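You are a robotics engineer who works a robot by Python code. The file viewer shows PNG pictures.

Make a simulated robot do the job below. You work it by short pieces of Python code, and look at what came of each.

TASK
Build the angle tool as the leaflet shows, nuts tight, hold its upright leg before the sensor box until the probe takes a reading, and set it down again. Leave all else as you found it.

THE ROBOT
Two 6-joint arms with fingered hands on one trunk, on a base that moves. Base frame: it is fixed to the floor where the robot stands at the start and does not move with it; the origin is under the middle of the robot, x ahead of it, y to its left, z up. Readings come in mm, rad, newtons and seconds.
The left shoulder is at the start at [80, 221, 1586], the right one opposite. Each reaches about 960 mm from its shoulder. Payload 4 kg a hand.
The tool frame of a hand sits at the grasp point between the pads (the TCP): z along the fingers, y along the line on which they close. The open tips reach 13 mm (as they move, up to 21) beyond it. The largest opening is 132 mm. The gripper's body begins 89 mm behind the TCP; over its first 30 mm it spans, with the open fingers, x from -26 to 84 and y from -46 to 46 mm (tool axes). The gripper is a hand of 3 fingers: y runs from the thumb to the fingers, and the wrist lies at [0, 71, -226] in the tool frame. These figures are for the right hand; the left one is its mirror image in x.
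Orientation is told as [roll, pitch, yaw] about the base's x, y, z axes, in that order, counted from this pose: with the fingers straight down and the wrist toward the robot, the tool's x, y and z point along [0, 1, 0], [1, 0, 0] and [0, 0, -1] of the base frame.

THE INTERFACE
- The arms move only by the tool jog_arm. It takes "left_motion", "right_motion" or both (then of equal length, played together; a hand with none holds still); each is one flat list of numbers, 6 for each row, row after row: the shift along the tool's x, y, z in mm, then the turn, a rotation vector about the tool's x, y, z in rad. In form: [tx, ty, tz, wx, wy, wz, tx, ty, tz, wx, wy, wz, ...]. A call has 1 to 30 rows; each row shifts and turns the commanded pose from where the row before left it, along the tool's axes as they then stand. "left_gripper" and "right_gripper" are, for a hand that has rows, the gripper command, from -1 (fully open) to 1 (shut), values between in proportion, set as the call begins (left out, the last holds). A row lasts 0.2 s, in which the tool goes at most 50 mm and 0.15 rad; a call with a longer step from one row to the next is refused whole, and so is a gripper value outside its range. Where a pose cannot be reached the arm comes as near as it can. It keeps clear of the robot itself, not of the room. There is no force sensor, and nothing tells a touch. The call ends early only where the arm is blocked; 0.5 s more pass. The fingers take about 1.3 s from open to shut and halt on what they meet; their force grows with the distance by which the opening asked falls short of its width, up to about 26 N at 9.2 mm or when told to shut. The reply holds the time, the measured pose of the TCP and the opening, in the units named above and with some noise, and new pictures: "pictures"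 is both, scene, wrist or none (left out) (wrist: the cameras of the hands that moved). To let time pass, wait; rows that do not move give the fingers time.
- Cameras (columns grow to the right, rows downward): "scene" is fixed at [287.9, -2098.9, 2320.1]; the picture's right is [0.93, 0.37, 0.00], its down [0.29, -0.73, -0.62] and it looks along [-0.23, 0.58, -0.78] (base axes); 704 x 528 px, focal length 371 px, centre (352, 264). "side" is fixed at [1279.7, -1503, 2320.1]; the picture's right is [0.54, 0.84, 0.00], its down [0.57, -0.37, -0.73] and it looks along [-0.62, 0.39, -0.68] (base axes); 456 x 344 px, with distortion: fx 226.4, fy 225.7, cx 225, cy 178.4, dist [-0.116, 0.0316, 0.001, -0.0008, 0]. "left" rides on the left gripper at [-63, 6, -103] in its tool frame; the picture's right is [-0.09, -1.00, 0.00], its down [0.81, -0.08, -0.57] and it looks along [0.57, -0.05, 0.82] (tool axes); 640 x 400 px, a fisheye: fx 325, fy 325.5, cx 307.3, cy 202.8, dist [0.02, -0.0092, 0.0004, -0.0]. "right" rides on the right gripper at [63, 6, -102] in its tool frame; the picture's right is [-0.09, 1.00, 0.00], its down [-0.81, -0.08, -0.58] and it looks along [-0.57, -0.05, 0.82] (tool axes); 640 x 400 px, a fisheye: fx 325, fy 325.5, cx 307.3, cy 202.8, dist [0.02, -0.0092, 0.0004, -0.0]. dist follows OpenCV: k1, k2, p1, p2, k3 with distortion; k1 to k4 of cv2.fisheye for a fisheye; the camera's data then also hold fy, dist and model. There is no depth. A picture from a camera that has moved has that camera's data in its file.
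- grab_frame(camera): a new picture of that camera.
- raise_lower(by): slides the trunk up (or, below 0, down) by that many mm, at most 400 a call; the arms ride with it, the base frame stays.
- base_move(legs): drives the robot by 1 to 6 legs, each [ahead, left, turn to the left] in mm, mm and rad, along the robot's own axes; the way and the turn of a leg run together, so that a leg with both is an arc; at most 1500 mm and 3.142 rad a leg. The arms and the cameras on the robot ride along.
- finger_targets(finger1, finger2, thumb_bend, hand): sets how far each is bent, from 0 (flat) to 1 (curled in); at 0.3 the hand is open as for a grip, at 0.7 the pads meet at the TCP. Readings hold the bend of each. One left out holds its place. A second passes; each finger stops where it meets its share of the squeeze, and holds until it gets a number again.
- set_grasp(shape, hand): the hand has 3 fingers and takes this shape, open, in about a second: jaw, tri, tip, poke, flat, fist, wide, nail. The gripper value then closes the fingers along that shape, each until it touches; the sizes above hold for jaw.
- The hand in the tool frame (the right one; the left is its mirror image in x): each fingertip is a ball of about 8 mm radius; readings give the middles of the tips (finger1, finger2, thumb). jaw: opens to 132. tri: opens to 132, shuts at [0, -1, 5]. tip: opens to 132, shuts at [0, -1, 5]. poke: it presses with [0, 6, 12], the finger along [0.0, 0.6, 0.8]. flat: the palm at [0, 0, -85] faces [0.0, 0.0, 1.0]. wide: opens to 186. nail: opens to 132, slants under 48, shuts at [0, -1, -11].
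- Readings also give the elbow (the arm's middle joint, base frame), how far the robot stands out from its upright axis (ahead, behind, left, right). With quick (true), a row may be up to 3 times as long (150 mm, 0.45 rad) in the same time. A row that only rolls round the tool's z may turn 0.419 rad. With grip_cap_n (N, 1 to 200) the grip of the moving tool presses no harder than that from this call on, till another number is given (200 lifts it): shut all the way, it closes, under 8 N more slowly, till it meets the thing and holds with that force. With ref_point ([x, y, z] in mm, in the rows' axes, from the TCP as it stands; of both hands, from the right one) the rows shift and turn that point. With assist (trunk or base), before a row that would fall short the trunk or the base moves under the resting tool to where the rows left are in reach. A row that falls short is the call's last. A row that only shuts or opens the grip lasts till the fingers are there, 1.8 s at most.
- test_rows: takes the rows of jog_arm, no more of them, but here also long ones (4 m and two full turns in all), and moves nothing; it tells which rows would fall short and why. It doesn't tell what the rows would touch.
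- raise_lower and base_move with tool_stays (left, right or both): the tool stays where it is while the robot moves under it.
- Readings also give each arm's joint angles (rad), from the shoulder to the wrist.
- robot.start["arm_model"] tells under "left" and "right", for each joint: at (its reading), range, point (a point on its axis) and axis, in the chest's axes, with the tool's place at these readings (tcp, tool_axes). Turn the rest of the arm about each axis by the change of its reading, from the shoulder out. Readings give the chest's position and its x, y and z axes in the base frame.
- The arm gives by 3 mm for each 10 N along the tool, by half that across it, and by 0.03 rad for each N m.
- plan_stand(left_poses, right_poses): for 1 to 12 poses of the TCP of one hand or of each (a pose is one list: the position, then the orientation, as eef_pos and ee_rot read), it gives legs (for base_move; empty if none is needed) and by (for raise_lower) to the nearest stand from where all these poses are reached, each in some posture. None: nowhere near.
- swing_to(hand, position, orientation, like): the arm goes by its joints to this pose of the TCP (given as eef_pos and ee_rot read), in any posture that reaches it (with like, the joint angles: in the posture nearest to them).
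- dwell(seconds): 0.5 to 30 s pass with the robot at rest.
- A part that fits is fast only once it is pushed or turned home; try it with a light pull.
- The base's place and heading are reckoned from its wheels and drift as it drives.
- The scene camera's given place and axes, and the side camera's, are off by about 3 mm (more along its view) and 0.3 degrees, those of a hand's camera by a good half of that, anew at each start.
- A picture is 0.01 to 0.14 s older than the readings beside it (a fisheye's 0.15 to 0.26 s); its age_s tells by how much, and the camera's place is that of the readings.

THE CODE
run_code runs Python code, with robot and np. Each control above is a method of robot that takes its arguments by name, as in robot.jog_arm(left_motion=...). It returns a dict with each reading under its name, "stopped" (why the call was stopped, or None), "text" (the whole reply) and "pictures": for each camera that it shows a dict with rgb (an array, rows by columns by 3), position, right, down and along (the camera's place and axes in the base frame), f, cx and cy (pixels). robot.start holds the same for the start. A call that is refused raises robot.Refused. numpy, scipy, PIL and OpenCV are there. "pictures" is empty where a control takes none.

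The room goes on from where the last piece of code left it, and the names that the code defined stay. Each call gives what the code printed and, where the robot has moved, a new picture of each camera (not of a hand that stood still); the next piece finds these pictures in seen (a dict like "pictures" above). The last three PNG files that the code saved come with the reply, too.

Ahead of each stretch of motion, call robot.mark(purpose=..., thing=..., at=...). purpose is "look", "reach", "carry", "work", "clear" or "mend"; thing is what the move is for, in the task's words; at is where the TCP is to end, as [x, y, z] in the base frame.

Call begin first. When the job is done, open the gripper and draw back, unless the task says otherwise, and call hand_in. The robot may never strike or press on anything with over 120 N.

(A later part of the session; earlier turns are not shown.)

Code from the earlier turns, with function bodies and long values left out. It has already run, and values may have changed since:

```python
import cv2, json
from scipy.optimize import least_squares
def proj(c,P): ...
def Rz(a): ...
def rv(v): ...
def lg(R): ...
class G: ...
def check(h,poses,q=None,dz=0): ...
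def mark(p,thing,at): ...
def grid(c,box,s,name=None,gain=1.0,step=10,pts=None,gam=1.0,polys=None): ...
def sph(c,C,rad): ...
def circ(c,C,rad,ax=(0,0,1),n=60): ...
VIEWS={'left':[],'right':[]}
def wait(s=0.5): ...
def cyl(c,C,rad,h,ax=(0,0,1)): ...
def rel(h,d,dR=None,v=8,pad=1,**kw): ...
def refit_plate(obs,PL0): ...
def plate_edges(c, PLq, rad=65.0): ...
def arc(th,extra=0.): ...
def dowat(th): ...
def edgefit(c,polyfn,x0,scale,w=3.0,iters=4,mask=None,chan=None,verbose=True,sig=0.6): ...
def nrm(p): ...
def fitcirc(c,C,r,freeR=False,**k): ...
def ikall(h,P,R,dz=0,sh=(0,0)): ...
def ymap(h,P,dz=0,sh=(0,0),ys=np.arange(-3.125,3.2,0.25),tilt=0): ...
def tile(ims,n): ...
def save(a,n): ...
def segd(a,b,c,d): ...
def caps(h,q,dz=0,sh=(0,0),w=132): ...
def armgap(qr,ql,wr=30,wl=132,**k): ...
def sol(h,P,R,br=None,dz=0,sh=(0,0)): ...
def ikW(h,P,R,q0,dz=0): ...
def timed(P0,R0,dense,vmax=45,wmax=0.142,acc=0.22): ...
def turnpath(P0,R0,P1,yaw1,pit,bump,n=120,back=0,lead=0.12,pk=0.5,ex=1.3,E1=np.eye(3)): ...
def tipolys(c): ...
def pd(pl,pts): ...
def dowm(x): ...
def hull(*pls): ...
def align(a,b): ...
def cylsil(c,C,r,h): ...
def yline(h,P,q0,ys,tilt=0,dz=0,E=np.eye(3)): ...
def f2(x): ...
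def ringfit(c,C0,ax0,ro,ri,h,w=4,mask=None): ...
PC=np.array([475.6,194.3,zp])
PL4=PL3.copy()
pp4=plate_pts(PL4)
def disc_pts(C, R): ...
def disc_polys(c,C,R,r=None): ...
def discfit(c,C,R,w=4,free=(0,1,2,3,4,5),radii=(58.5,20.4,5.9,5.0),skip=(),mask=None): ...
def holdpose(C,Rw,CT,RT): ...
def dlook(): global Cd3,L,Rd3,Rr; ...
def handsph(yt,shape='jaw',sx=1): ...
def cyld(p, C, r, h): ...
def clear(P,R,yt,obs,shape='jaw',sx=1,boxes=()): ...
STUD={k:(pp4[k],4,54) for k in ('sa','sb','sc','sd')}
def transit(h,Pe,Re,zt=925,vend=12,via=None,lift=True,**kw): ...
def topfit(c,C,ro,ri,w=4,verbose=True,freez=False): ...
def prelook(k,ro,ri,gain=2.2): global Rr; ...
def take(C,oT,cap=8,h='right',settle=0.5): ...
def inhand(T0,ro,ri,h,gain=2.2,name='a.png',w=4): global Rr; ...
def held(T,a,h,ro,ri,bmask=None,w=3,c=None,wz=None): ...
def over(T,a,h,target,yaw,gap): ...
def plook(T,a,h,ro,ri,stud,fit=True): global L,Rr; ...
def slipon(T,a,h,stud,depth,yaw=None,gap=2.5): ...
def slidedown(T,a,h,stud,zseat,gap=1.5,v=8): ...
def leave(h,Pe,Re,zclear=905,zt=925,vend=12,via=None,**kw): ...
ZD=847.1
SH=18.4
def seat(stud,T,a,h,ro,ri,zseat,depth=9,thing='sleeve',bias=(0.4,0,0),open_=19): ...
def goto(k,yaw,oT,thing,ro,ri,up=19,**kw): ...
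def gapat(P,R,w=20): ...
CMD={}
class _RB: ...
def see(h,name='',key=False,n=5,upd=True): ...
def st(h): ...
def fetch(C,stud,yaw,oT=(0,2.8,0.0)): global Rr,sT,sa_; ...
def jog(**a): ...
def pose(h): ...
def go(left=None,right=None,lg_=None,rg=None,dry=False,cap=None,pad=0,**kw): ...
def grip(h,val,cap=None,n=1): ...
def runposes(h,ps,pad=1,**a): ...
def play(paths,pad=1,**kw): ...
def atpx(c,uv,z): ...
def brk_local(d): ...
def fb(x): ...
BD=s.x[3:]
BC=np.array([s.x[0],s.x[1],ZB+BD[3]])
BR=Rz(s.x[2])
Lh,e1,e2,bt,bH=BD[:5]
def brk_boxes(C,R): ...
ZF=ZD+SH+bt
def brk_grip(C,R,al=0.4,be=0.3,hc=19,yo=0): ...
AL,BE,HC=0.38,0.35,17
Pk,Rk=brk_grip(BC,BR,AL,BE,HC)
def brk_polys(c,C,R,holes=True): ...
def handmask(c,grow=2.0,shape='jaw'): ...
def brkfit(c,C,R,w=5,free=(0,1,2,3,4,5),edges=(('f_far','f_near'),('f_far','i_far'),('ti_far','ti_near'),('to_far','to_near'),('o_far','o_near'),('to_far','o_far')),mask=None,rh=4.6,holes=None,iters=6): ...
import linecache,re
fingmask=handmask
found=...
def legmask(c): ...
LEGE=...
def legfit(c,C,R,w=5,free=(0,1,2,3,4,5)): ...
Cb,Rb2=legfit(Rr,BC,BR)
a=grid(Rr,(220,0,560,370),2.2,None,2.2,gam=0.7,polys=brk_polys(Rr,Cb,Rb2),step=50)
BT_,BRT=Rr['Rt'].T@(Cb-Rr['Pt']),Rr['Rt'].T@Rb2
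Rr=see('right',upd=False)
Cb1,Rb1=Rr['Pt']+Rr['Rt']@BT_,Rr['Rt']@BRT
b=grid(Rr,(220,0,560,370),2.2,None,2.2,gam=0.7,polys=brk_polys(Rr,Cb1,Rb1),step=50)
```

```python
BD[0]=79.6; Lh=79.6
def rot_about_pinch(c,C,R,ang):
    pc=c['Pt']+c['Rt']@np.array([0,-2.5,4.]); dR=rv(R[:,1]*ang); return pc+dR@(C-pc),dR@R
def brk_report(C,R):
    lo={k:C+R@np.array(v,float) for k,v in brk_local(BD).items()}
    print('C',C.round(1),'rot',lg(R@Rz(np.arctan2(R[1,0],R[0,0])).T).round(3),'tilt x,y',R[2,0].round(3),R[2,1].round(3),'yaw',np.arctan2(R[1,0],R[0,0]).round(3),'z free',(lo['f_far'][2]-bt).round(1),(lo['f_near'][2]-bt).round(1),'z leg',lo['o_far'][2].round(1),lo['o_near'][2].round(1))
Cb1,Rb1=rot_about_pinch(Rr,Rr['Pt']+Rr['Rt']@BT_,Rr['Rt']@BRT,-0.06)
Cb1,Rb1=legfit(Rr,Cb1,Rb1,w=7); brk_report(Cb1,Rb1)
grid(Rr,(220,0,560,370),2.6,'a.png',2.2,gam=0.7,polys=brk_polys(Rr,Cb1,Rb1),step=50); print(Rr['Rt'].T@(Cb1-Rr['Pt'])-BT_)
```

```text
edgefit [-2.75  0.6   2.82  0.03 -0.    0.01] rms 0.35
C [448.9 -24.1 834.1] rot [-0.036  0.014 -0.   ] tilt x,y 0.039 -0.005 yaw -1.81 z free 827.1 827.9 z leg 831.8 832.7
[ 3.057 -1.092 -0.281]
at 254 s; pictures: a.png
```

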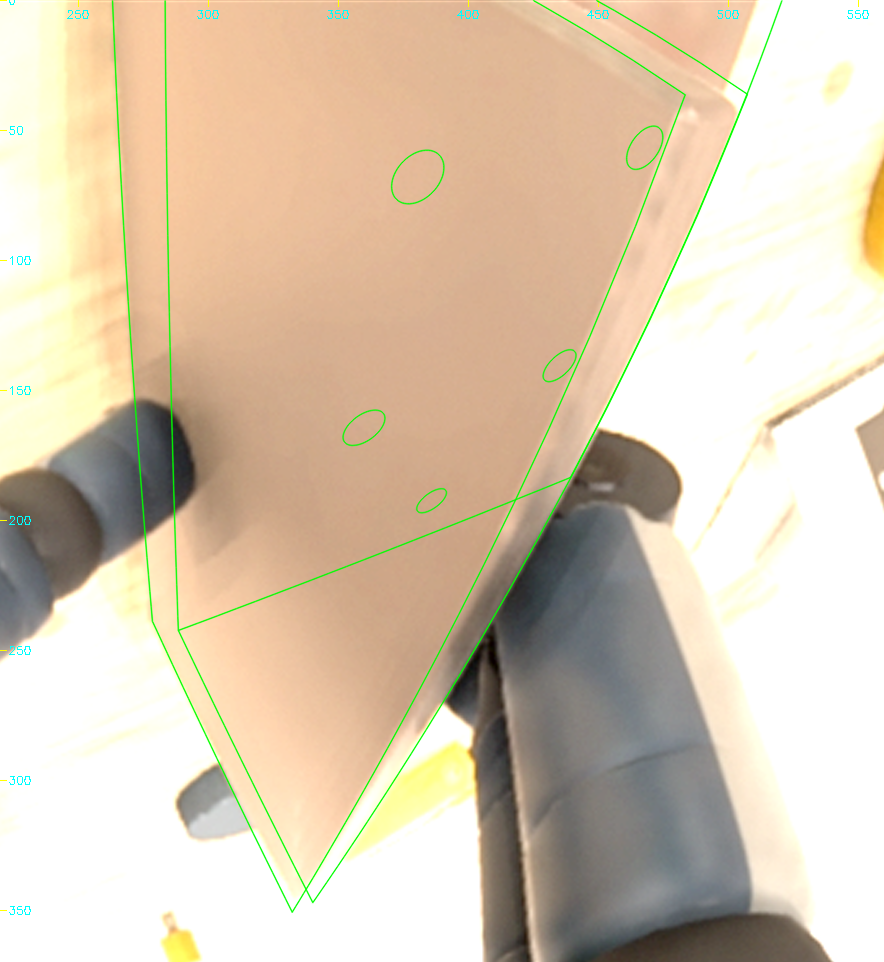

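```python
def polypts(c,C,R,names):
    lo={k:C+R@np.array(v,float) for k,v in brk_local(BD).items()}
    return np.vstack([proj(c,np.linspace(lo[a],lo[b],20)) for a,b in zip(names,names[1:]+names[:1])])
def legfit(c,C,R,w=5,iters=6):
    hm=legmask(c); lo0=brk_local(BD); E=(('ti_far','ti_near'),('o_far','o_near'),('to_far','o_far'),('ti_near','i_near'),('f_far','f_near'))
    pc=c['Pt']+c['Rt']@np.array([0,-2.5,4.])
    def mk(v): dR=rv(v[3:]); return pc+dR@(C-pc)+v[:3],dR@R
    def pf(x):
        C_,R_=mk(x); lo={k:C_+R_@np.array(v,float) for k,v in lo0.items()}
        pl=[proj(c,np.linspace(lo[a],lo[b],n)) for (a,b),n in zip(E,(60,80,40,80,120))]
        return np.vstack(pl),np.vstack([nrm(q) for q in pl])
    legp=np.zeros((400,640),np.uint8); cv2.fillPoly(legp,[np.round(polypts(c,C,R,['ti_far','ti_near','i_near','i_far'])).astype(np.int32)],1); legp=cv2.dilate(legp,np.ones((13,13),np.uint8))
    def m(q):
        ok=(q[:,1]>2)&(q[:,1]<397)&(q[:,0]>2)&(q[:,0]<637); qi=np.clip(np.round(q).astype(int),0,[639,399]); v=ok*(1.-hm[qi[:,1],qi[:,0]])
        v[260:]*=(1-legp[qi[260:,1],qi[260:,0]])*(q[260:,1]<150); return v
    x=edgefit(c,pf,np.zeros(6),np.array([1,1,1,.02,.02,.02]),w=w,mask=m,iters=iters); return mk(x)
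cP=VIEWS['right'][-2]
Cb,Rb2=legfit(cP,BC,BR); print(Cb-BC,lg(Rb2@BR.T))
Cb1,Rb1=rot_about_pinch(Rr,Rr['Pt']+Rr['Rt']@BT_,Rr['Rt']@BRT,-0.07)
Cb1,Rb1=legfit(Rr,Cb1,Rb1,w=5); brk_report(Cb1,Rb1)
_=grid(Rr,(220,0,560,370),2.6,'a.png',2.2,gam=0.7,polys=brk_polys(Rr,Cb1,Rb1),step=50)
```

```text
edgefit [-0.42 -0.77  1.37 -0.    0.    0.  ] rms 0.09
[-0.568 -0.805  1.086] [-0.004  0.003  0.002]
edgefit [-0.05  0.12 -0.44  0.01 -0.    0.  ] rms 0.15
C [451.6 -24.6 830.6] rot [-0.067  0.018 -0.   ] tilt x,y 0.07 -0.001 yaw -1.82 z free 822.3 822.4 z leg 830.8 831.0
at 254 s; pictures: a.png
```

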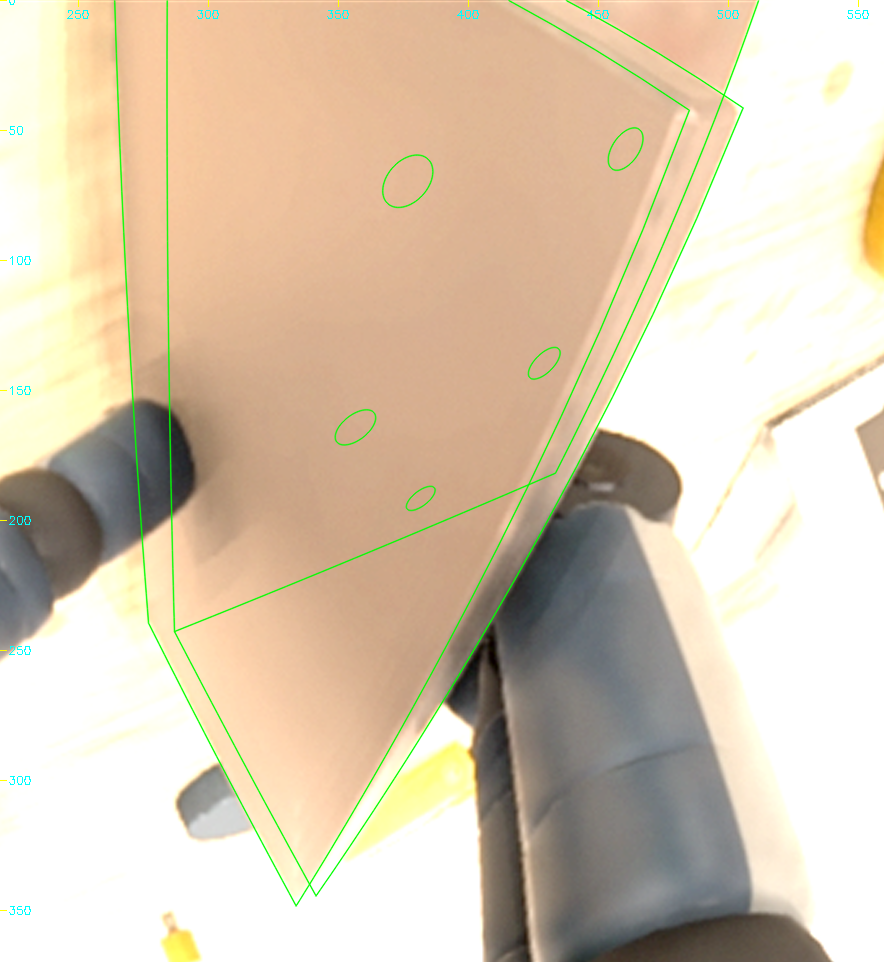

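```python
def turn_about(h,pt,w,d=(0,0,0),v=4,**k):
    P,R=pose(h); pc=P+R@np.array(pt,float); n=max(2,int(np.ceil(np.linalg.norm(w)/0.04)),int(np.ceil(np.linalg.norm(d)/v)))
    ps=[(pc+rv(np.array(w)*t)@(P-pc)+np.array(d)*t,rv(np.array(w)*t)@R) for t in np.linspace(0,1,n+1)[1:]]
    ck=check(h,ps); assert ck['margin']>0.02,ck
    runposes(h,ps,pad=2,**k)
Rprev,Cprev,Rbprev=Rr,Cb1,Rb1
turn_about('right',[0,-2.5,4],BR[:,1]*0.19)
Rr=see('right',upd=False); print(Rr['tips'])
best=[]
for ang in (0,-0.06,-0.12,-0.18):
    C_,R_=rot_about_pinch(Rr,Rr['Pt']+Rr['Rt']@Rprev['Rt'].T@(Cprev-Rprev['Pt']),Rr['Rt']@Rprev['Rt'].T@Rbprev,ang); best.append((C_,R_))
grid(Rr,(220,0,600,370),2.6,'a.png',2.2,gam=0.7,polys=[(proj(Rr,np.linspace(C_+R_@np.array([e2,-Lh,bH]),C_+R_@np.array([e2,Lh,bH]),30)),col) for (C_,R_),col in zip(best,((0,255,0),(0,255,255),(255,0,0),(0,0,255)))],step=50)
```

```text
right t 255.4 P [434.2 -89.5 855.7] e [ 0.3  2.2 -1. ] rpy [-0.408 -0.532  1.474] w 4.0 stopped None
loc  49 rms 0.39 Pt [434.4  -89.31 855.73] d [ 0.77 -0.2  -0.51] rpy [-0.408 -0.532  1.473]
[[ 11.8   4.3   3.3]
 [-11.9   8.3   5.9]
 [ -0.5 -11.9   3.3]]
at 255 s; pictures: scene, right, side, a.png
```

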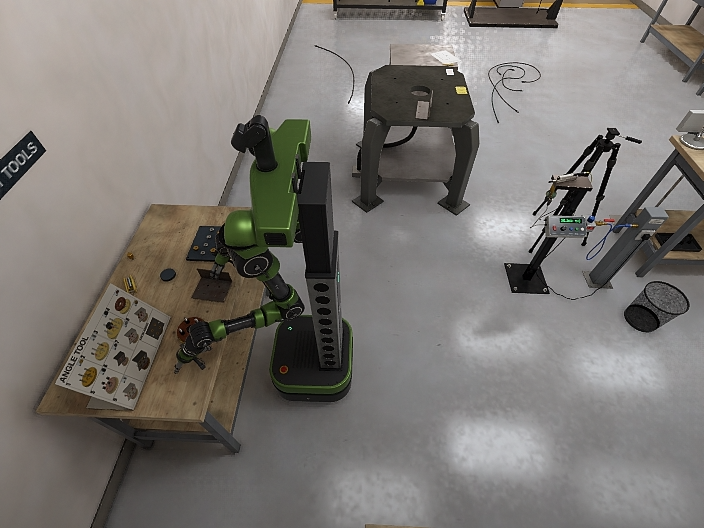

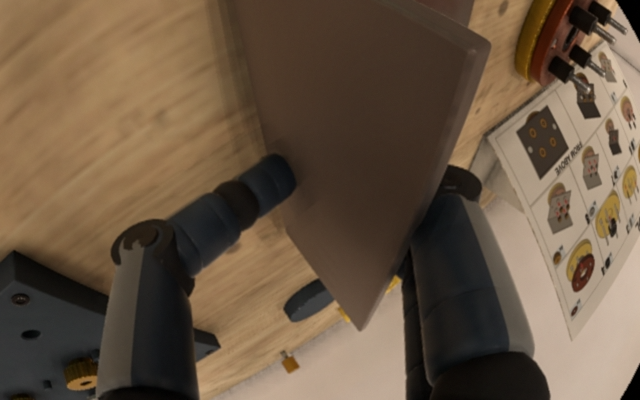

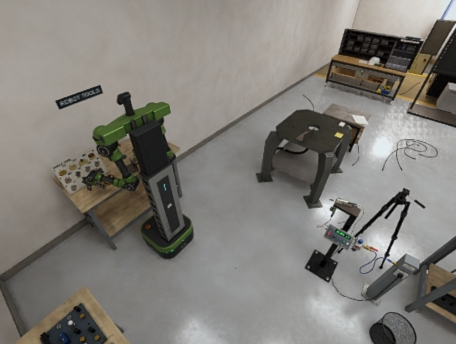

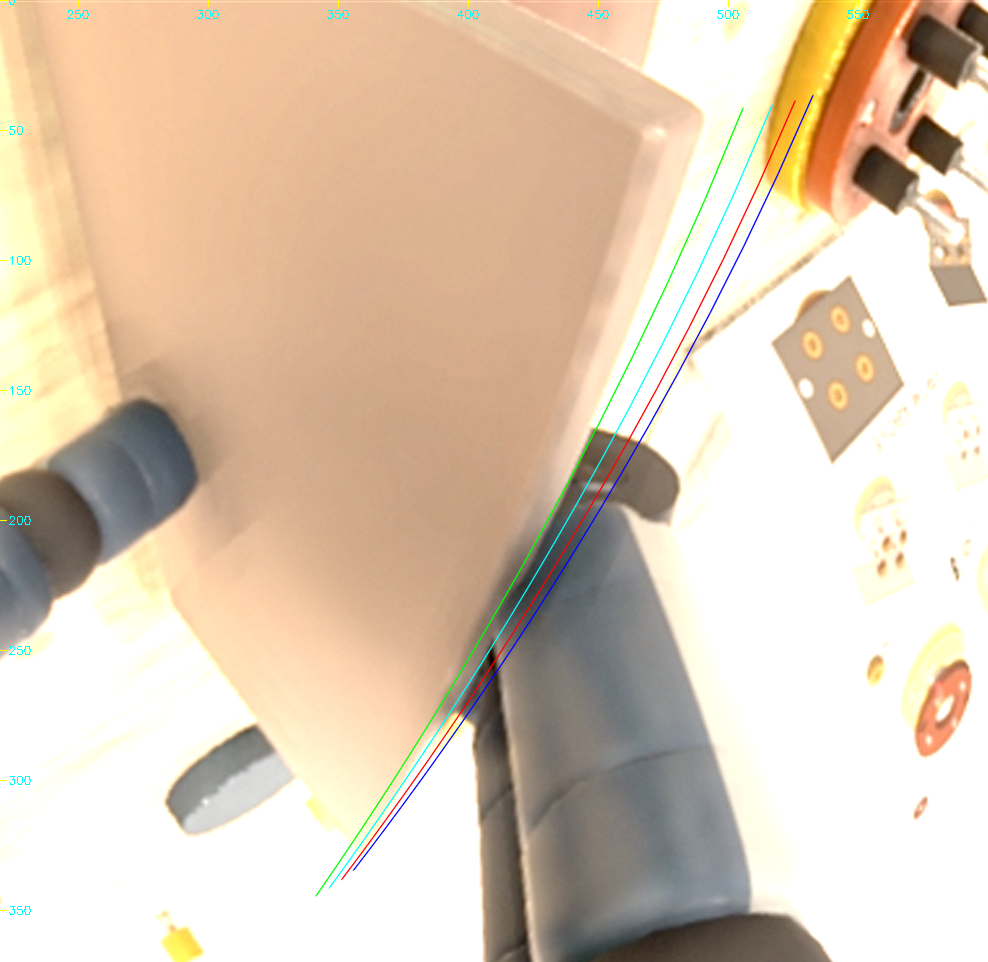

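```python
def ptfit(C,R,obs,lines=()):
    lo0=brk_local(BD)
    def f(x):
        C_,R_=C+x[:3],rv(x[3:]/100)@R; lo={k:C_+R_@np.array(v,float) for k,v in lo0.items()}
        return np.concatenate([proj(c,lo[k])-uv for c,k,uv in obs]+[pd(proj(c,np.linspace(lo[a],lo[b],60)),p) for c,(a,b),p in lines])
    s=least_squares(f,np.zeros(6)+1e-3); print('ptfit',s.fun.round(1)); return C+s.x[:3],rv(s.x[3:]/100)@R
C_,R_=ptfit(*best[0],[(Rr,'ti_near',(492.5,41)),(Rr,'to_far',(360,331)),(Rr,'o_far',(287,229))],[(Rr,('o_far','o_near'),[(238,2),(261,130)]),(Rr,('f_far','f_near'),[(473,1),(468,25)]),(Rr,('ti_near','i_near'),[(420,1)]),(Rr,('ti_far','ti_near'),[(447,165)])])
Cb1,Rb1=legfit(Rr,C_,R_,w=4); brk_report(Cb1,Rb1)
_=grid(Rr,(220,0,560,370),2.6,'a.png',1.9,gam=0.7,polys=brk_polys(Rr,Cb1,Rb1),step=50)
print('pinch in bracket',Rb1.T@(Rr['Pt']+Rr['Rt']@np.array([0,-2.5,4])-Cb1))
```

```text
ptfit [ 0.8 -0.1 -0.9 -2.2 -0.3  2.8  1.5 -2.2 -0.8  0.2  0.1  0.9]
edgefit [-0.41 -1.18  0.96 -0.   -0.    0.  ] rms 0.14
C [444.4 -23.  834. ] rot [-0.02 -0.    0.  ] tilt x,y 0.019 0.003 yaw -1.703 z free 828.6 828.2 z leg 831.0 830.5
pinch in bracket [67.611  0.429 15.988]
at 255 s; pictures: a.png
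```

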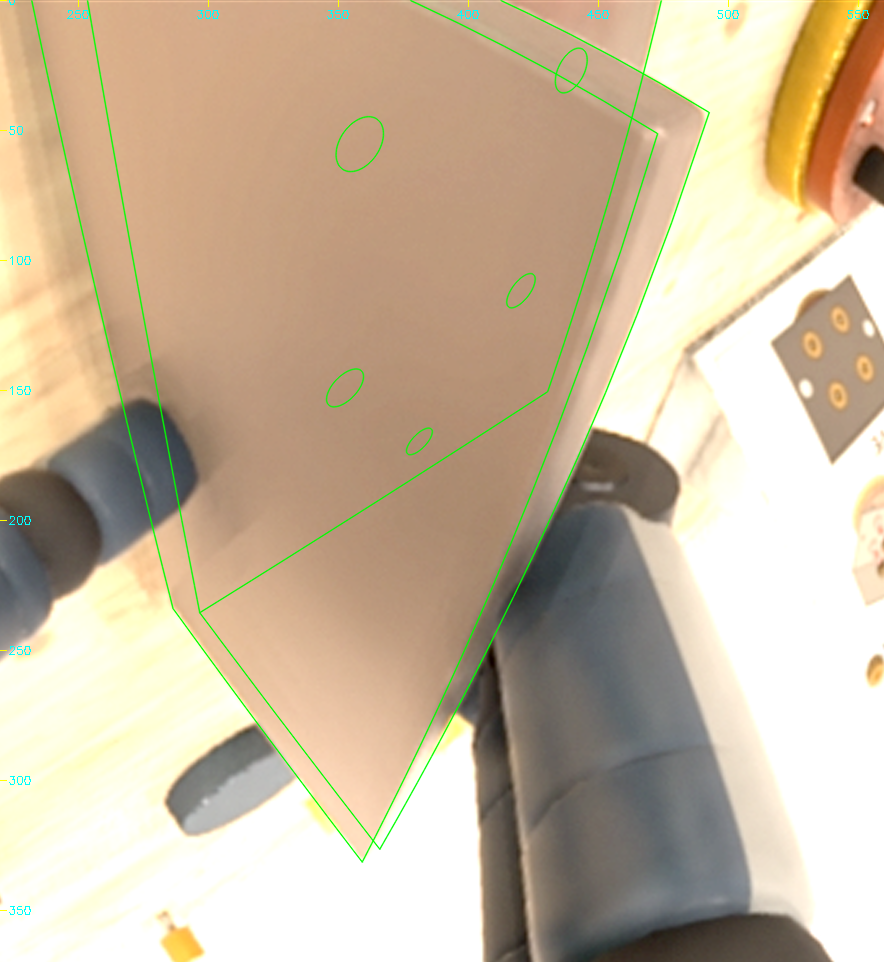

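```python
BT_,BRT=Rr['Rt'].T@(Cb1-Rr['Pt']),Rr['Rt'].T@Rb1
wait(0.6)
Rr=see('right',upd=False); Cb1,Rb1=legfit(Rr,Rr['Pt']+Rr['Rt']@BT_,Rr['Rt']@BRT,w=4); brk_report(Cb1,Rb1)
dR=lg(BRT.T@Rr['Rt'].T@Rb1); print('creep',dR)
BT_,BRT=Rr['Rt'].T@(Cb1-Rr['Pt']),Rr['Rt'].T@Rb1
P,R=pose('right'); CMD['right']=(P+0.6*(Rr['Pt']-P),R,0.); P,R=pose('right')
Pe,Re=holdpose(np.r_[PC[:2],888.1+bt+12],Rz(-0.105),BT_,BRT); print(Pe,Re[:,2])
w=[(np.r_[P[:2],Pe[2]+8],R,16,25),(Pe+[0,0,10],Re,26,8),(Pe,Re,6)]
go(right=w,dry=True,wmax=0.1); print(gapat(Pe,Re),gapat(Pe-[0,0,35],Re))
if np.abs(dR).max()<0.02:
    go(right=w,wmax=0.1,pad=2)
    Rr=see('right'); L=see('left'); print(Rr['tips'])
    Cb1,Rb1=legfit(Rr,Rr['Pt']+Rr['Rt']@BT_,Rr['Rt']@BRT,w=6); brk_report(Cb1,Rb1)
    grid(Rr,(220,0,560,370),2.4,'a.png',1.9,gam=0.7,polys=brk_polys(Rr,Cb1,Rb1),step=50)
    grid(L,(90,200,330,400),5,'b.png',1.8,gam=0.7,polys=brk_polys(L,Cb1,Rb1)+[(circ(L,pp4[k_],3),(0,255,255)) for k_ in STUD],step=20)
```

```text
loc  129 rms 0.37 Pt [435.15 -89.32 855.2 ] d [ 1.32  0.23 -0.12] rpy [-0.41  -0.53   1.474]
edgefit [ 0.03 -0.    0.02 -0.   -0.    0.  ] rms 0.13
C [445.  -23.1 833.3] rot [-0.023 -0.002  0.   ] tilt x,y 0.023 0.005 yaw -1.7 z free 827.9 827.1 z leg 830.7 829.9
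creep [ 0.    -0.001  0.004]
[542.567 186.049 925.097] [-0.452  0.429 -0.782]
right 22 {'margin': np.float64(0.22), 'err': np.float64(0.0), 'dq': np.float64(0.12), 'q': array([-0.56,  0.64,  0.  ,  1.06,  0.14, -1.37, -2.27])}
(np.float64(0.63), (162, 6, 6)) (np.float64(0.72), (156, 6, 6))
right t 261.9 P [542.2 187.1 925.3] e [-0.4  1.   0.2] rpy [-0.401 -0.541  3.064] w 4.0 stopped None
loc  116 rms 0.33 Pt [542.25 187.05 925.78] d [-0.04 -0.78  0.14] rpy [-0.401 -0.541  3.064]
   err vs cmd [-0.32  1.    0.68] [-0.004 -0.011  0.   ]
loc  420 rms 0.24 Pt [409.85 351.95 885.82] d [0.3  0.14 0.52] rpy [ 0.351 -0.002 -2.306]
[[ 11.8   4.3   3.3]
 [-11.9   6.7   4.6]
 [  0.3 -11.6   3.6]]
edgefit [ 0.65  1.31 -1.21  0.01 -0.01 -0.02] rms 0.12
C [476.5 198.1 902.7] rot [ 0.005 -0.023  0.   ] tilt x,y 0.022 0.008 yaw -0.126 z free 897.5 896.3 z leg 900.2 899.0
at 262 s; pictures: scene, right, side, a.png, b.png
```

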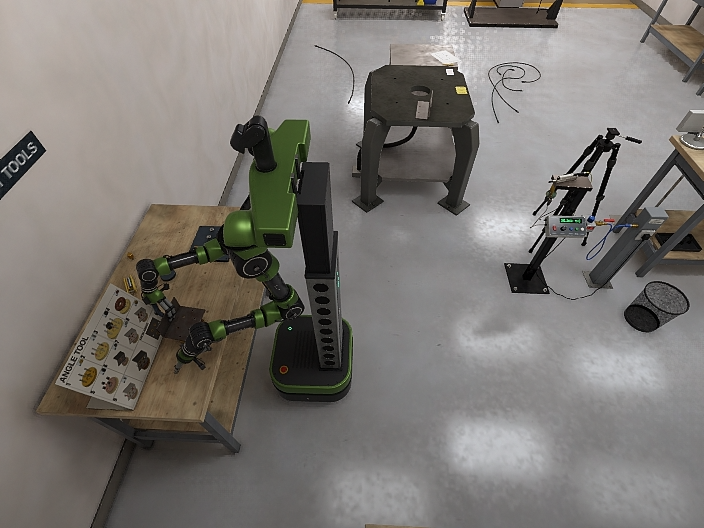

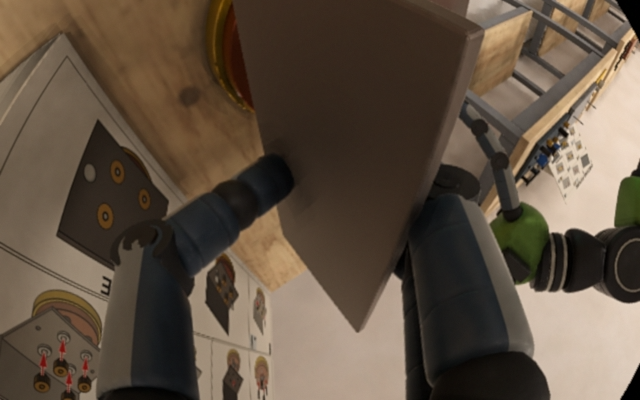

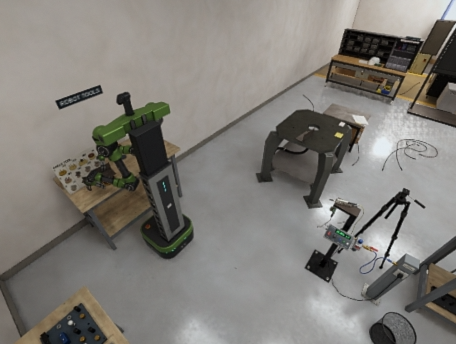

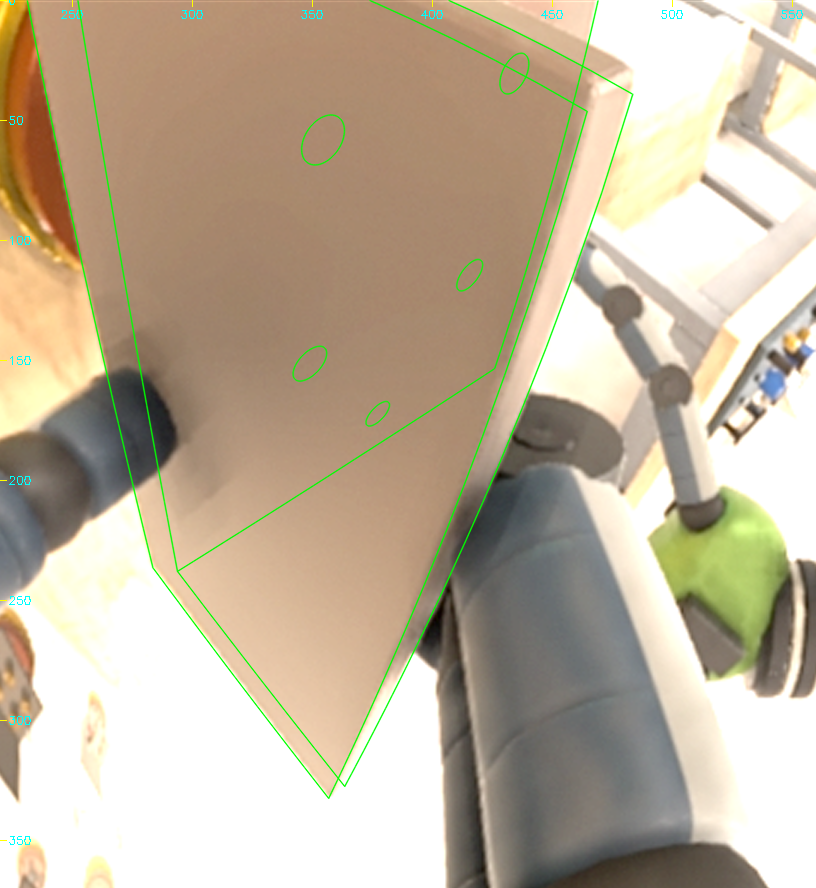

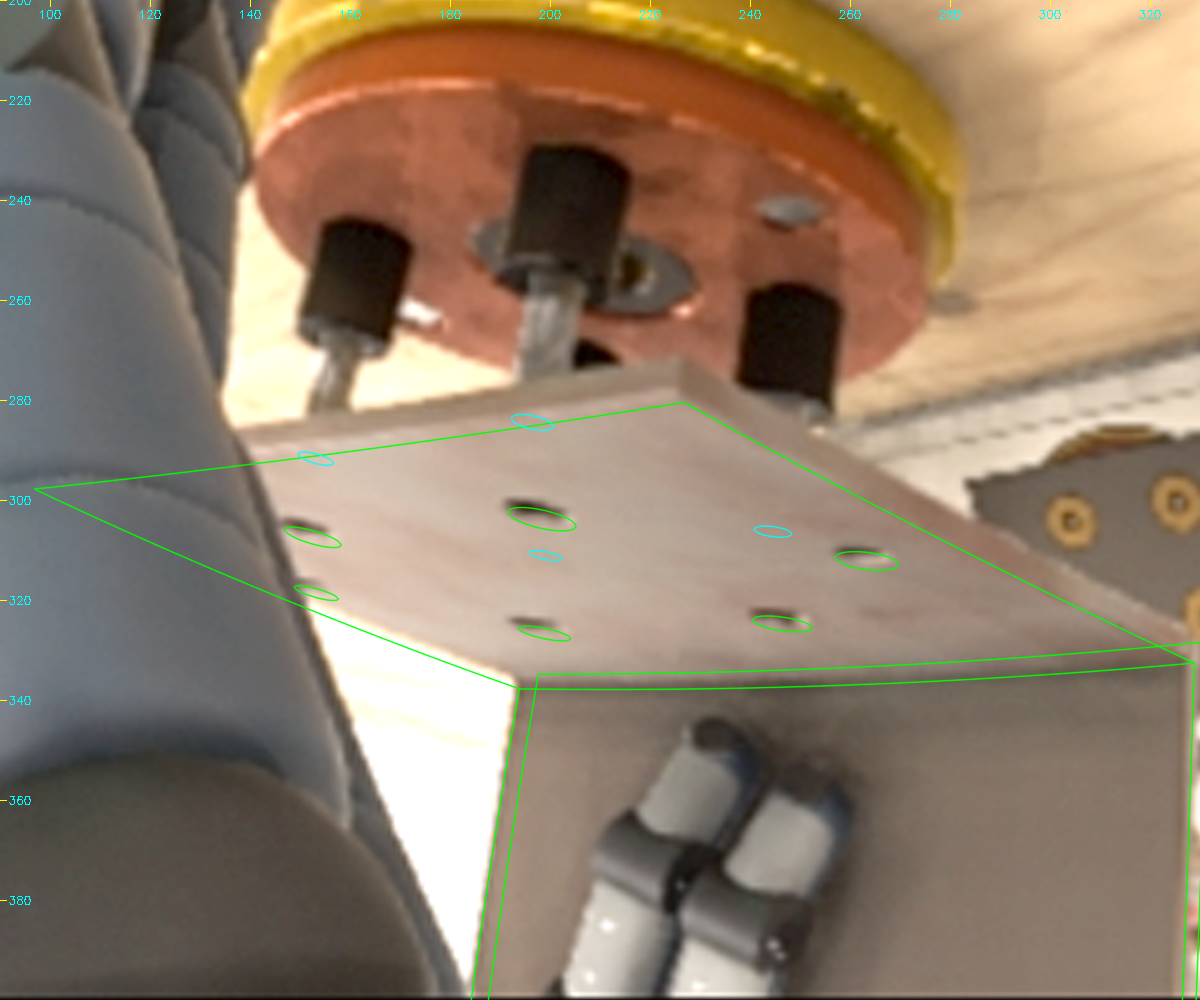

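```python
import inspect
c=see('right',upd=False); L=see('left',upd=False)
save(tile([grid(c,(0,0,640,400),1.5,step=50),grid(L,(0,0,640,400),1.5,step=50)],1),'a.png')
print(pose('right'),c['Pt'])
```

```text
loc  108 rms 0.32 Pt [542.29 187.07 925.74] d [-0.01 -0.75  0.1 ] rpy [-0.401 -0.541  3.064]
loc  420 rms 0.25 Pt [409.85 351.96 885.81] d [0.29 0.16 0.51] rpy [ 0.351 -0.003 -2.306]
(array([542.364, 186.696, 925.537]), array([[-0.275, -0.85 , -0.449],
       [-0.901,  0.065,  0.428],
       [-0.335,  0.522, -0.784]])) [542.285 187.072 925.737]
at 262 s; pictures: a.png
```

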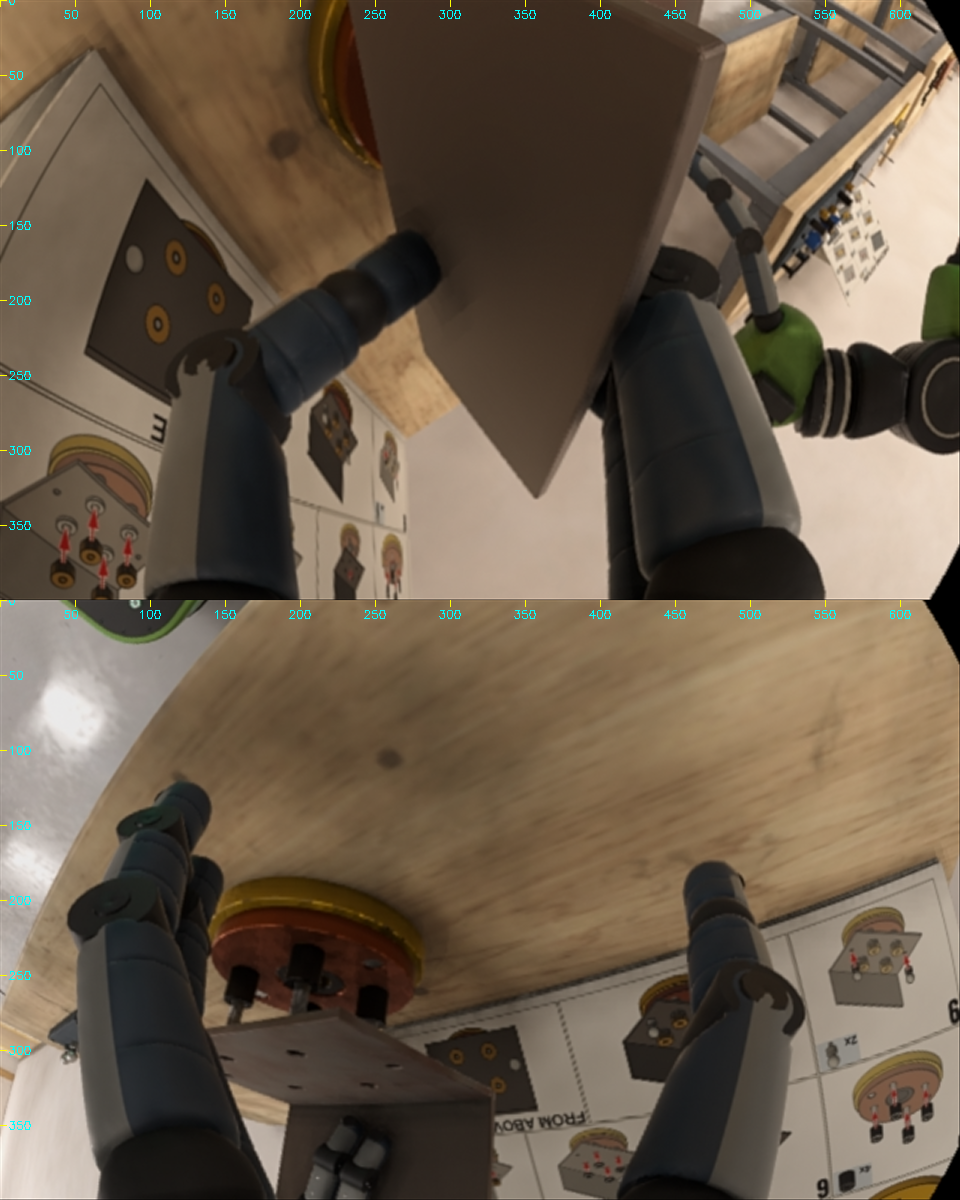

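```python
save(grid(L,(125,255,345,400),5.5,gain=1.6,step=10),'a.png')
save(grid(L,(125,255,345,400),5.5,gain=1.6,step=10,polys=brk_polys(L,Cb1,Rb1)),'b.png')
save(grid(c,(210,0,510,350),3,gain=1.8,step=20,polys=brk_polys(c,Cb1,Rb1)),'c.png')
```

```text
at 262 s; pictures: a.png, b.png, c.png
```

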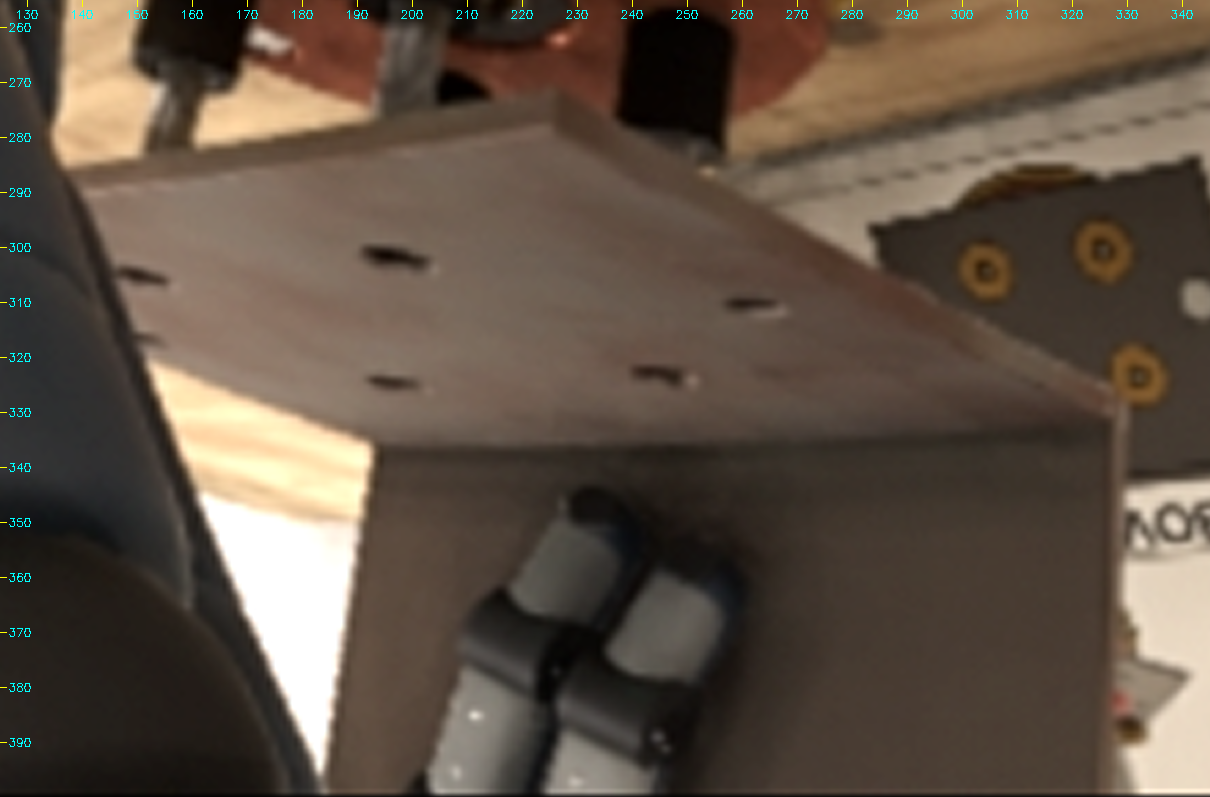

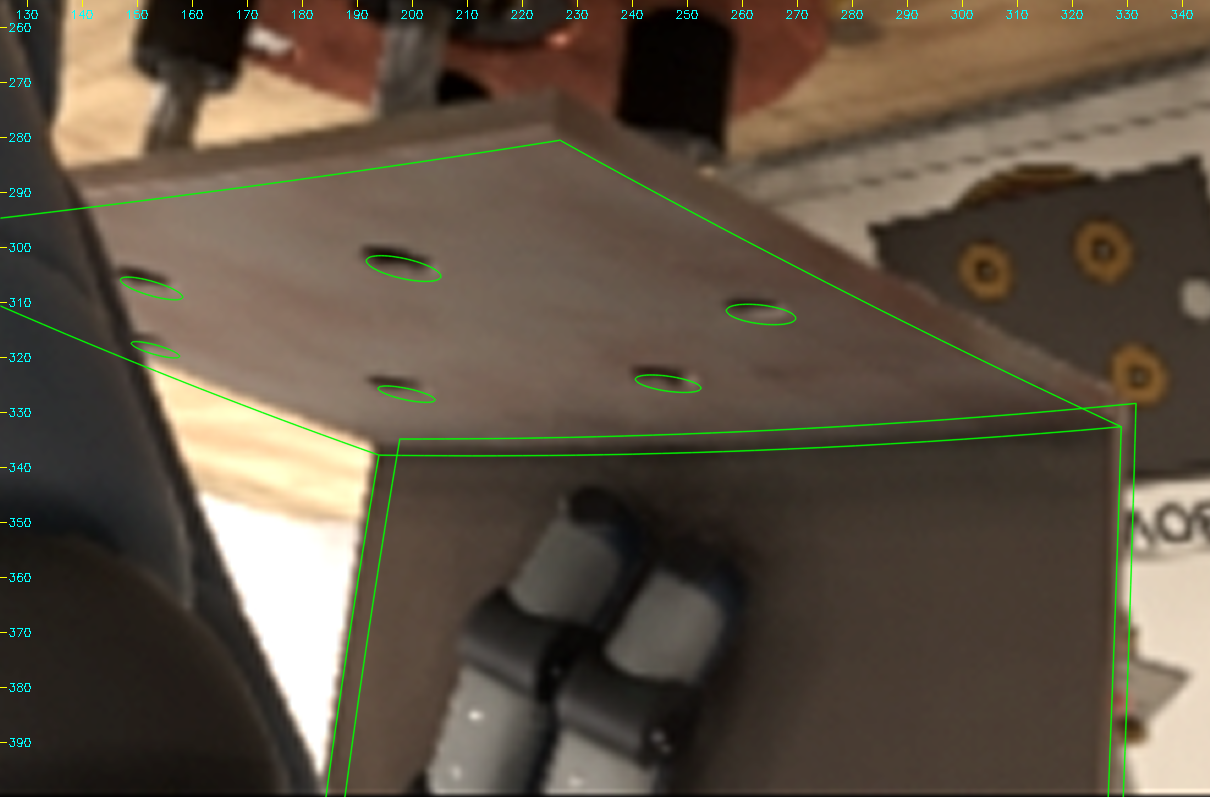

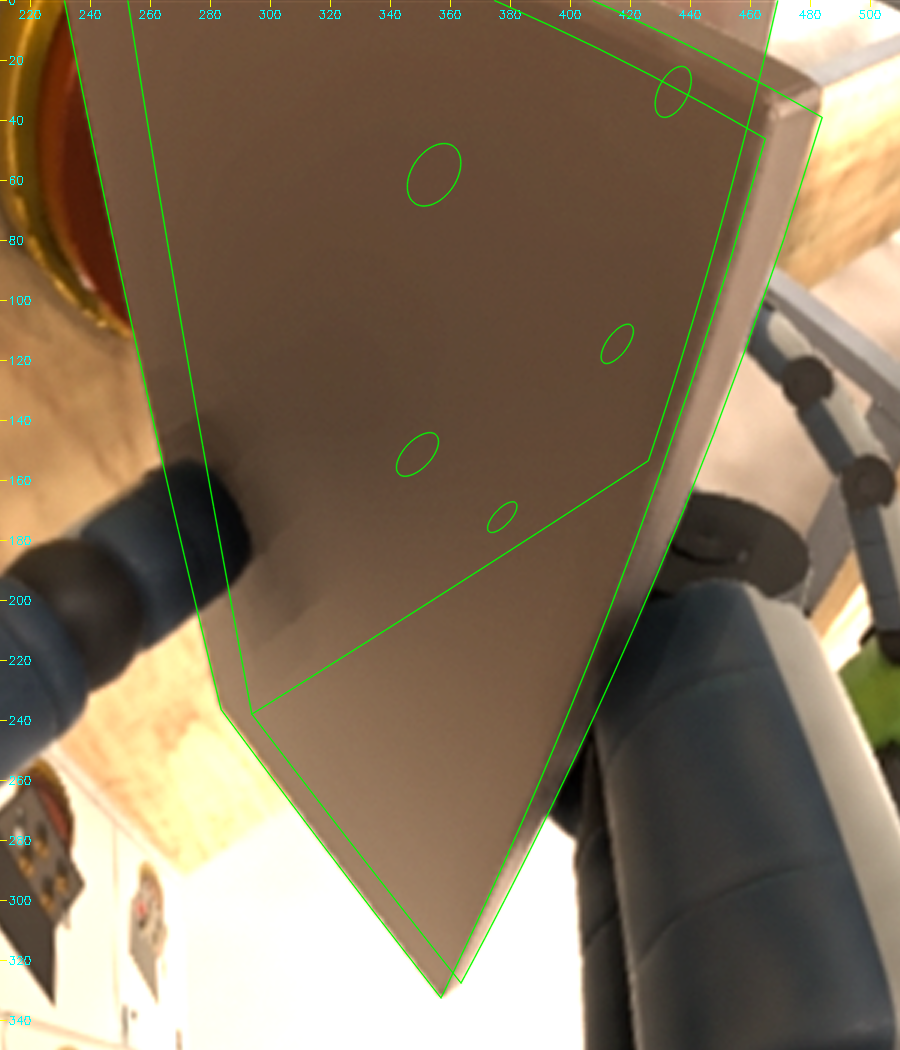

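```python
obsL=[(L,'hf_far',(197.3,301.9)),(L,'hf_near',(151.0,305.3)),(L,'hl_far',(245.3,323.2)),(L,'hl_near',(196.7,324.5)),(L,'p_far',(262.2,310.6)),(L,'f_far',(226,278.3)),(L,'i_near',(193.3,336.2)),(L,'fb_far',(226.5,271.8))]
obsR=[(c,'o_far',(283.5,236)),(c,'to_far',(357,332)),(c,'ti_far',(363.5,327)),(c,'to_near',(467.5,37)),(c,'ti_near',(485,29.5))]
C2,R2=ptfit(Cb1,Rb1,obsL+obsR); brk_report(C2,R2)
C3,R3=ptfit(Cb1,Rb1,obsL); brk_report(C3,R3)
def multifit(items,C,R,w=2.5,iters=5,dims=False):
    # items: list of (cam, edges, holes, mask)
    from scipy.ndimage import map_coordinates
    ims=[cv2.GaussianBlur(it[0]['rgb'].astype(np.float32),(0,0),0.6) for it in items]
    def mk(x): return C+x[:3],rv(x[3:6]/100)@R
    def pf(x,it):
        C_,R_=mk(x); lo={k:C_+R_@np.array(v,float) for k,v in brk_local(BD).items()}
        pl=[proj(it[0],np.linspace(lo[a]+(lo[b]-lo[a])*0.04,lo[b]+(lo[a]-lo[b])*0.04,40)) for a,b in it[1]]+[circ(it[0],lo[k],4.6 if k[0]=='h' else 4.2,R_[:,2],24) for k in it[2]]
        return np.vstack(pl),np.vstack([nrm(q) for q in pl])
    x=np.zeros(6)
    for k in range(iters):
        D=[]
        for it,im in zip(items,ims):
            p,n=pf(x,it); t=np.arange(-w,w+.01,0.25); S=p[:,None,:]+t[None,:,None]*n[:,None,:]
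            v=np.stack([map_coordinates(im[...,j],[S[...,1],S[...,0]],order=1) for j in range(3)],-1)
            gr=np.linalg.norm(np.gradient(v,axis=1),axis=2); wt=gr**3*np.exp(-(t/w)**2); off=(wt*t).sum(1)/np.maximum(wt.sum(1),1e-9); stg=gr.max(1); q=p+off[:,None]*n
            ww=np.minimum(stg/np.percentile(stg,50),1)
            ok=(q[:,1]>2)&(q[:,1]<397)&(q[:,0]>2)&(q[:,0]<637); qi=np.clip(np.round(q).astype(int),0,[639,399]); ww=ww*ok*(1-it[3][qi[:,1],qi[:,0]])
            D.append((q,n,ww))
        s=least_squares(lambda y:np.concatenate([ww*((pf(y,it)[0]-q)*n).sum(1) for it,(q,n,ww) in zip(items,D)]),x+1e-4,loss='soft_l1',f_scale=0.3); x=s.x; w=max(1.5,w*0.8)
    print('multifit',x.round(2),'rms',np.sqrt(np.mean(s.fun**2)).round(2)); return mk(x)
EL=(('f_far','f_near'),('f_near','i_near'),('ti_near','i_near'),('to_far','o_far')); HL=('hf_far','hf_near','hl_far','hl_near','p_far')
ER=(('o_far','o_near'),('to_far','o_far'),('ti_far','ti_near'),('ti_near','i_near'),('to_near','o_near'),('to_far','to_near'))
C4,R4=multifit([(L,EL,HL,fingmask(L)),(c,ER,(),fingmask(c))],C2,R2); brk_report(C4,R4)
save(grid(L,(125,255,345,400),5.5,gain=1.6,step=10,polys=brk_polys(L,C4,R4)),'b.png')
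save(grid(c,(210,0,510,350),3,gain=1.8,step=20,polys=brk_polys(c,C4,R4)),'c.png')
```

```text
ptfit [ 0.2  0.6  0.6  0.8  0.2  0.6  1.2  1.1  0.2  0.5  0.   0.7 -0.5  0.6  1.  -0.8  0.2 -1.   0.4 -1.   0.6 -1.  -0.4 -0.8  0.4  0.6]
C [475.7 197.8 902. ] rot [ 0.006 -0.025  0.   ] tilt x,y 0.024 0.009 yaw -0.13 z free 896.9 895.4 z leg 899.8 898.3
ptfit [-0.3  0.2  0.2  0.1 -0.1 -0.   0.9  0.3 -0.1  0.1 -0.5  0.6 -0.7 -0.4  0.5 -0.9]
C [475.1 198.1 901.6] rot [ 0.011 -0.02   0.   ] tilt x,y 0.019 0.013 yaw -0.13 z free 897.1 895.0 z leg 899.4 897.3
multifit [ 0.68  0.03 -0.57  0.14 -1.05 -0.15] rms 0.3
C [476.4 197.8 901.4] rot [ 0.008 -0.035  0.   ] tilt x,y 0.034 0.012 yaw -0.131 z free 896.0 894.1 z leg 900.2 898.2
at 262 s; pictures: b.png, c.png
```

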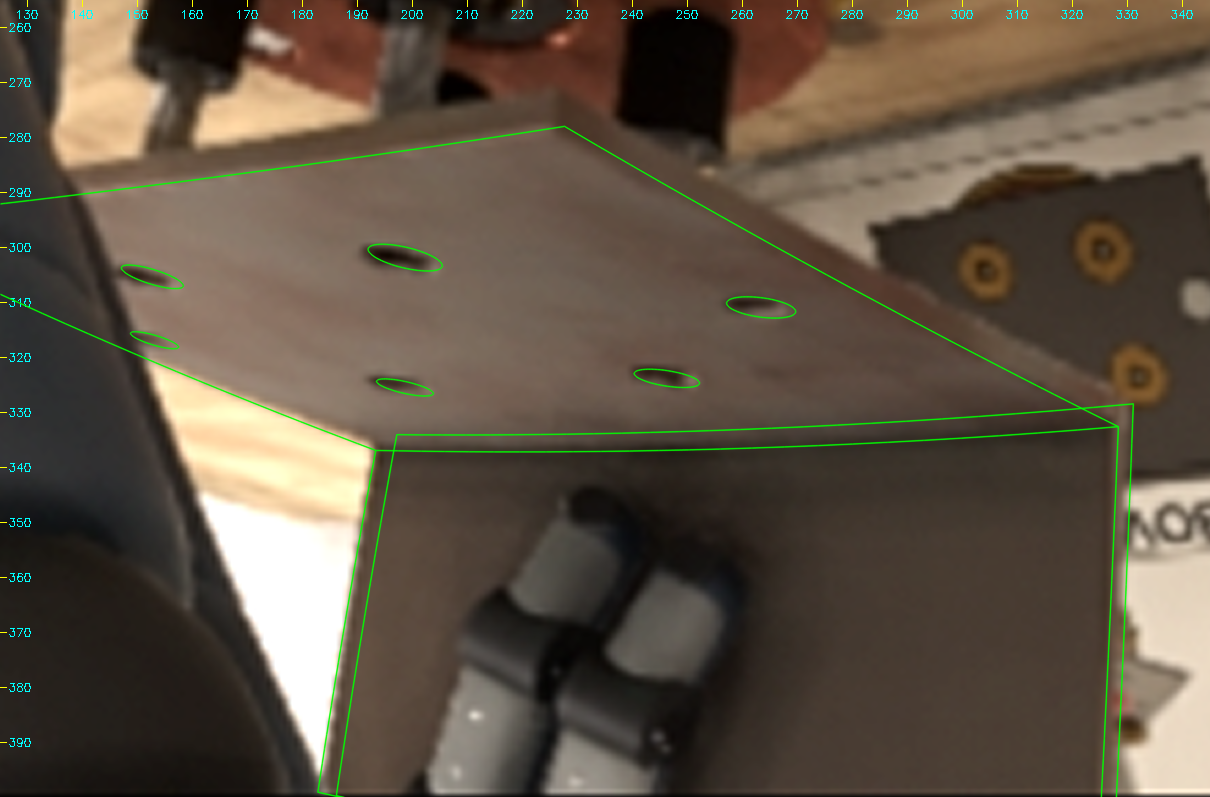

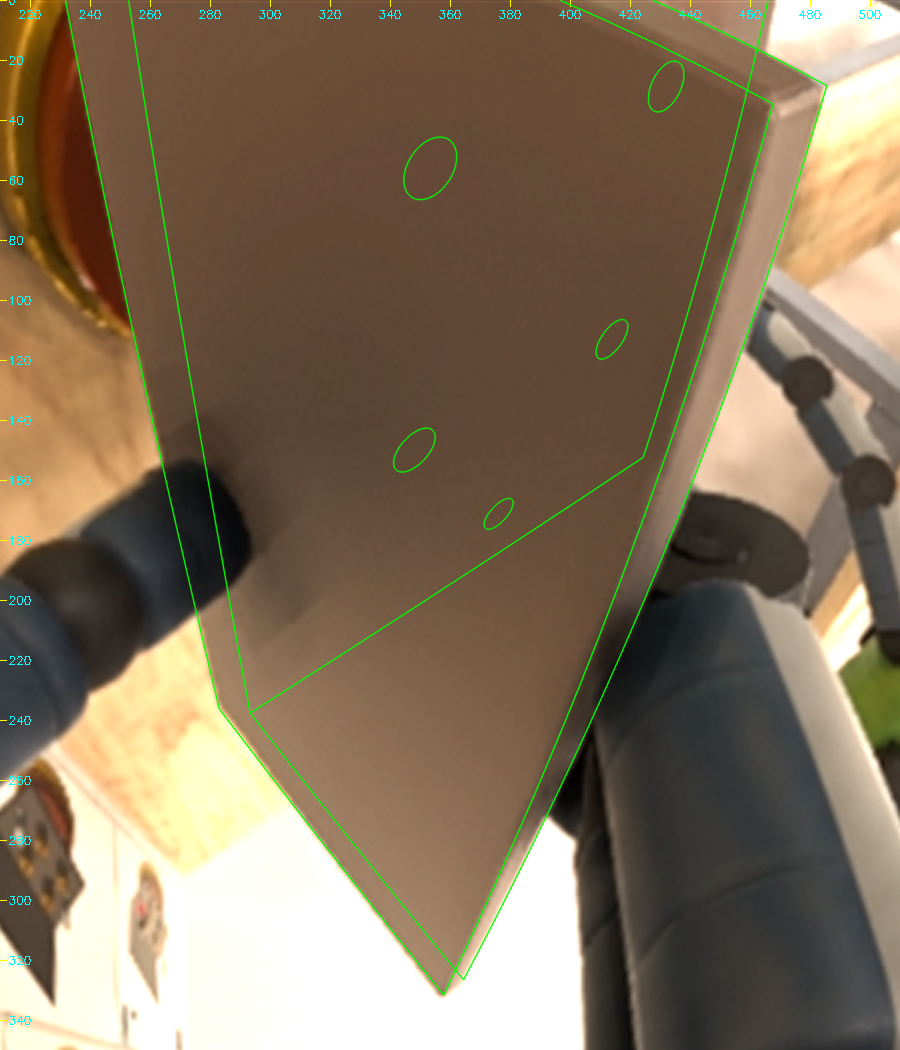

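```python
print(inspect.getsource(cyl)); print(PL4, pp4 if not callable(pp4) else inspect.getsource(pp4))
pls=[]
for k,(p,r,hh) in STUD.items():
    pls+= [circ(L,np.array([p[0],p[1],ZD+SH]),9.0),circ(L,np.array([p[0],p[1],ZD]),9.0),circ(L,p,4.0)]
    d=L['position']-p; n=np.array([-d[1],d[0],0]); n/=np.linalg.norm(n)
    for s_ in (-1,1):
        pls.append(proj(L,np.linspace(p+s_*4*n,p+s_*4*n-[0,0,22],10))); pls.append(proj(L,np.linspace([*(p+s_*9*n)[:2],ZD],[*(p+s_*9*n)[:2],ZD+SH],10)))
pls.append(circ(L,np.array([*PC[:2],PC[2]]),65))
save(grid(L,(130,175,290,320),7,gain=1.5,step=10,polys=pls),'b.png')
```

```text
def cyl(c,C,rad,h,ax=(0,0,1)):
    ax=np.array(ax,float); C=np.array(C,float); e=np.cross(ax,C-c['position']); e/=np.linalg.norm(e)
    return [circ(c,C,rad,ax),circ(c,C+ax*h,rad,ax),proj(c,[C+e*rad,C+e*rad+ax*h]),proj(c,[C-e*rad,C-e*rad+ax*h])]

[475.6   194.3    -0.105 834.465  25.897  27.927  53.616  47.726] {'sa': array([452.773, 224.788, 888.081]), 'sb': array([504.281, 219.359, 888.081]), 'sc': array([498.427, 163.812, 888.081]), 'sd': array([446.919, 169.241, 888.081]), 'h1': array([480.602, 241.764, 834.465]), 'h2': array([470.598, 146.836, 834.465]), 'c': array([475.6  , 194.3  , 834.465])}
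at 262 s; pictures: b.png
```

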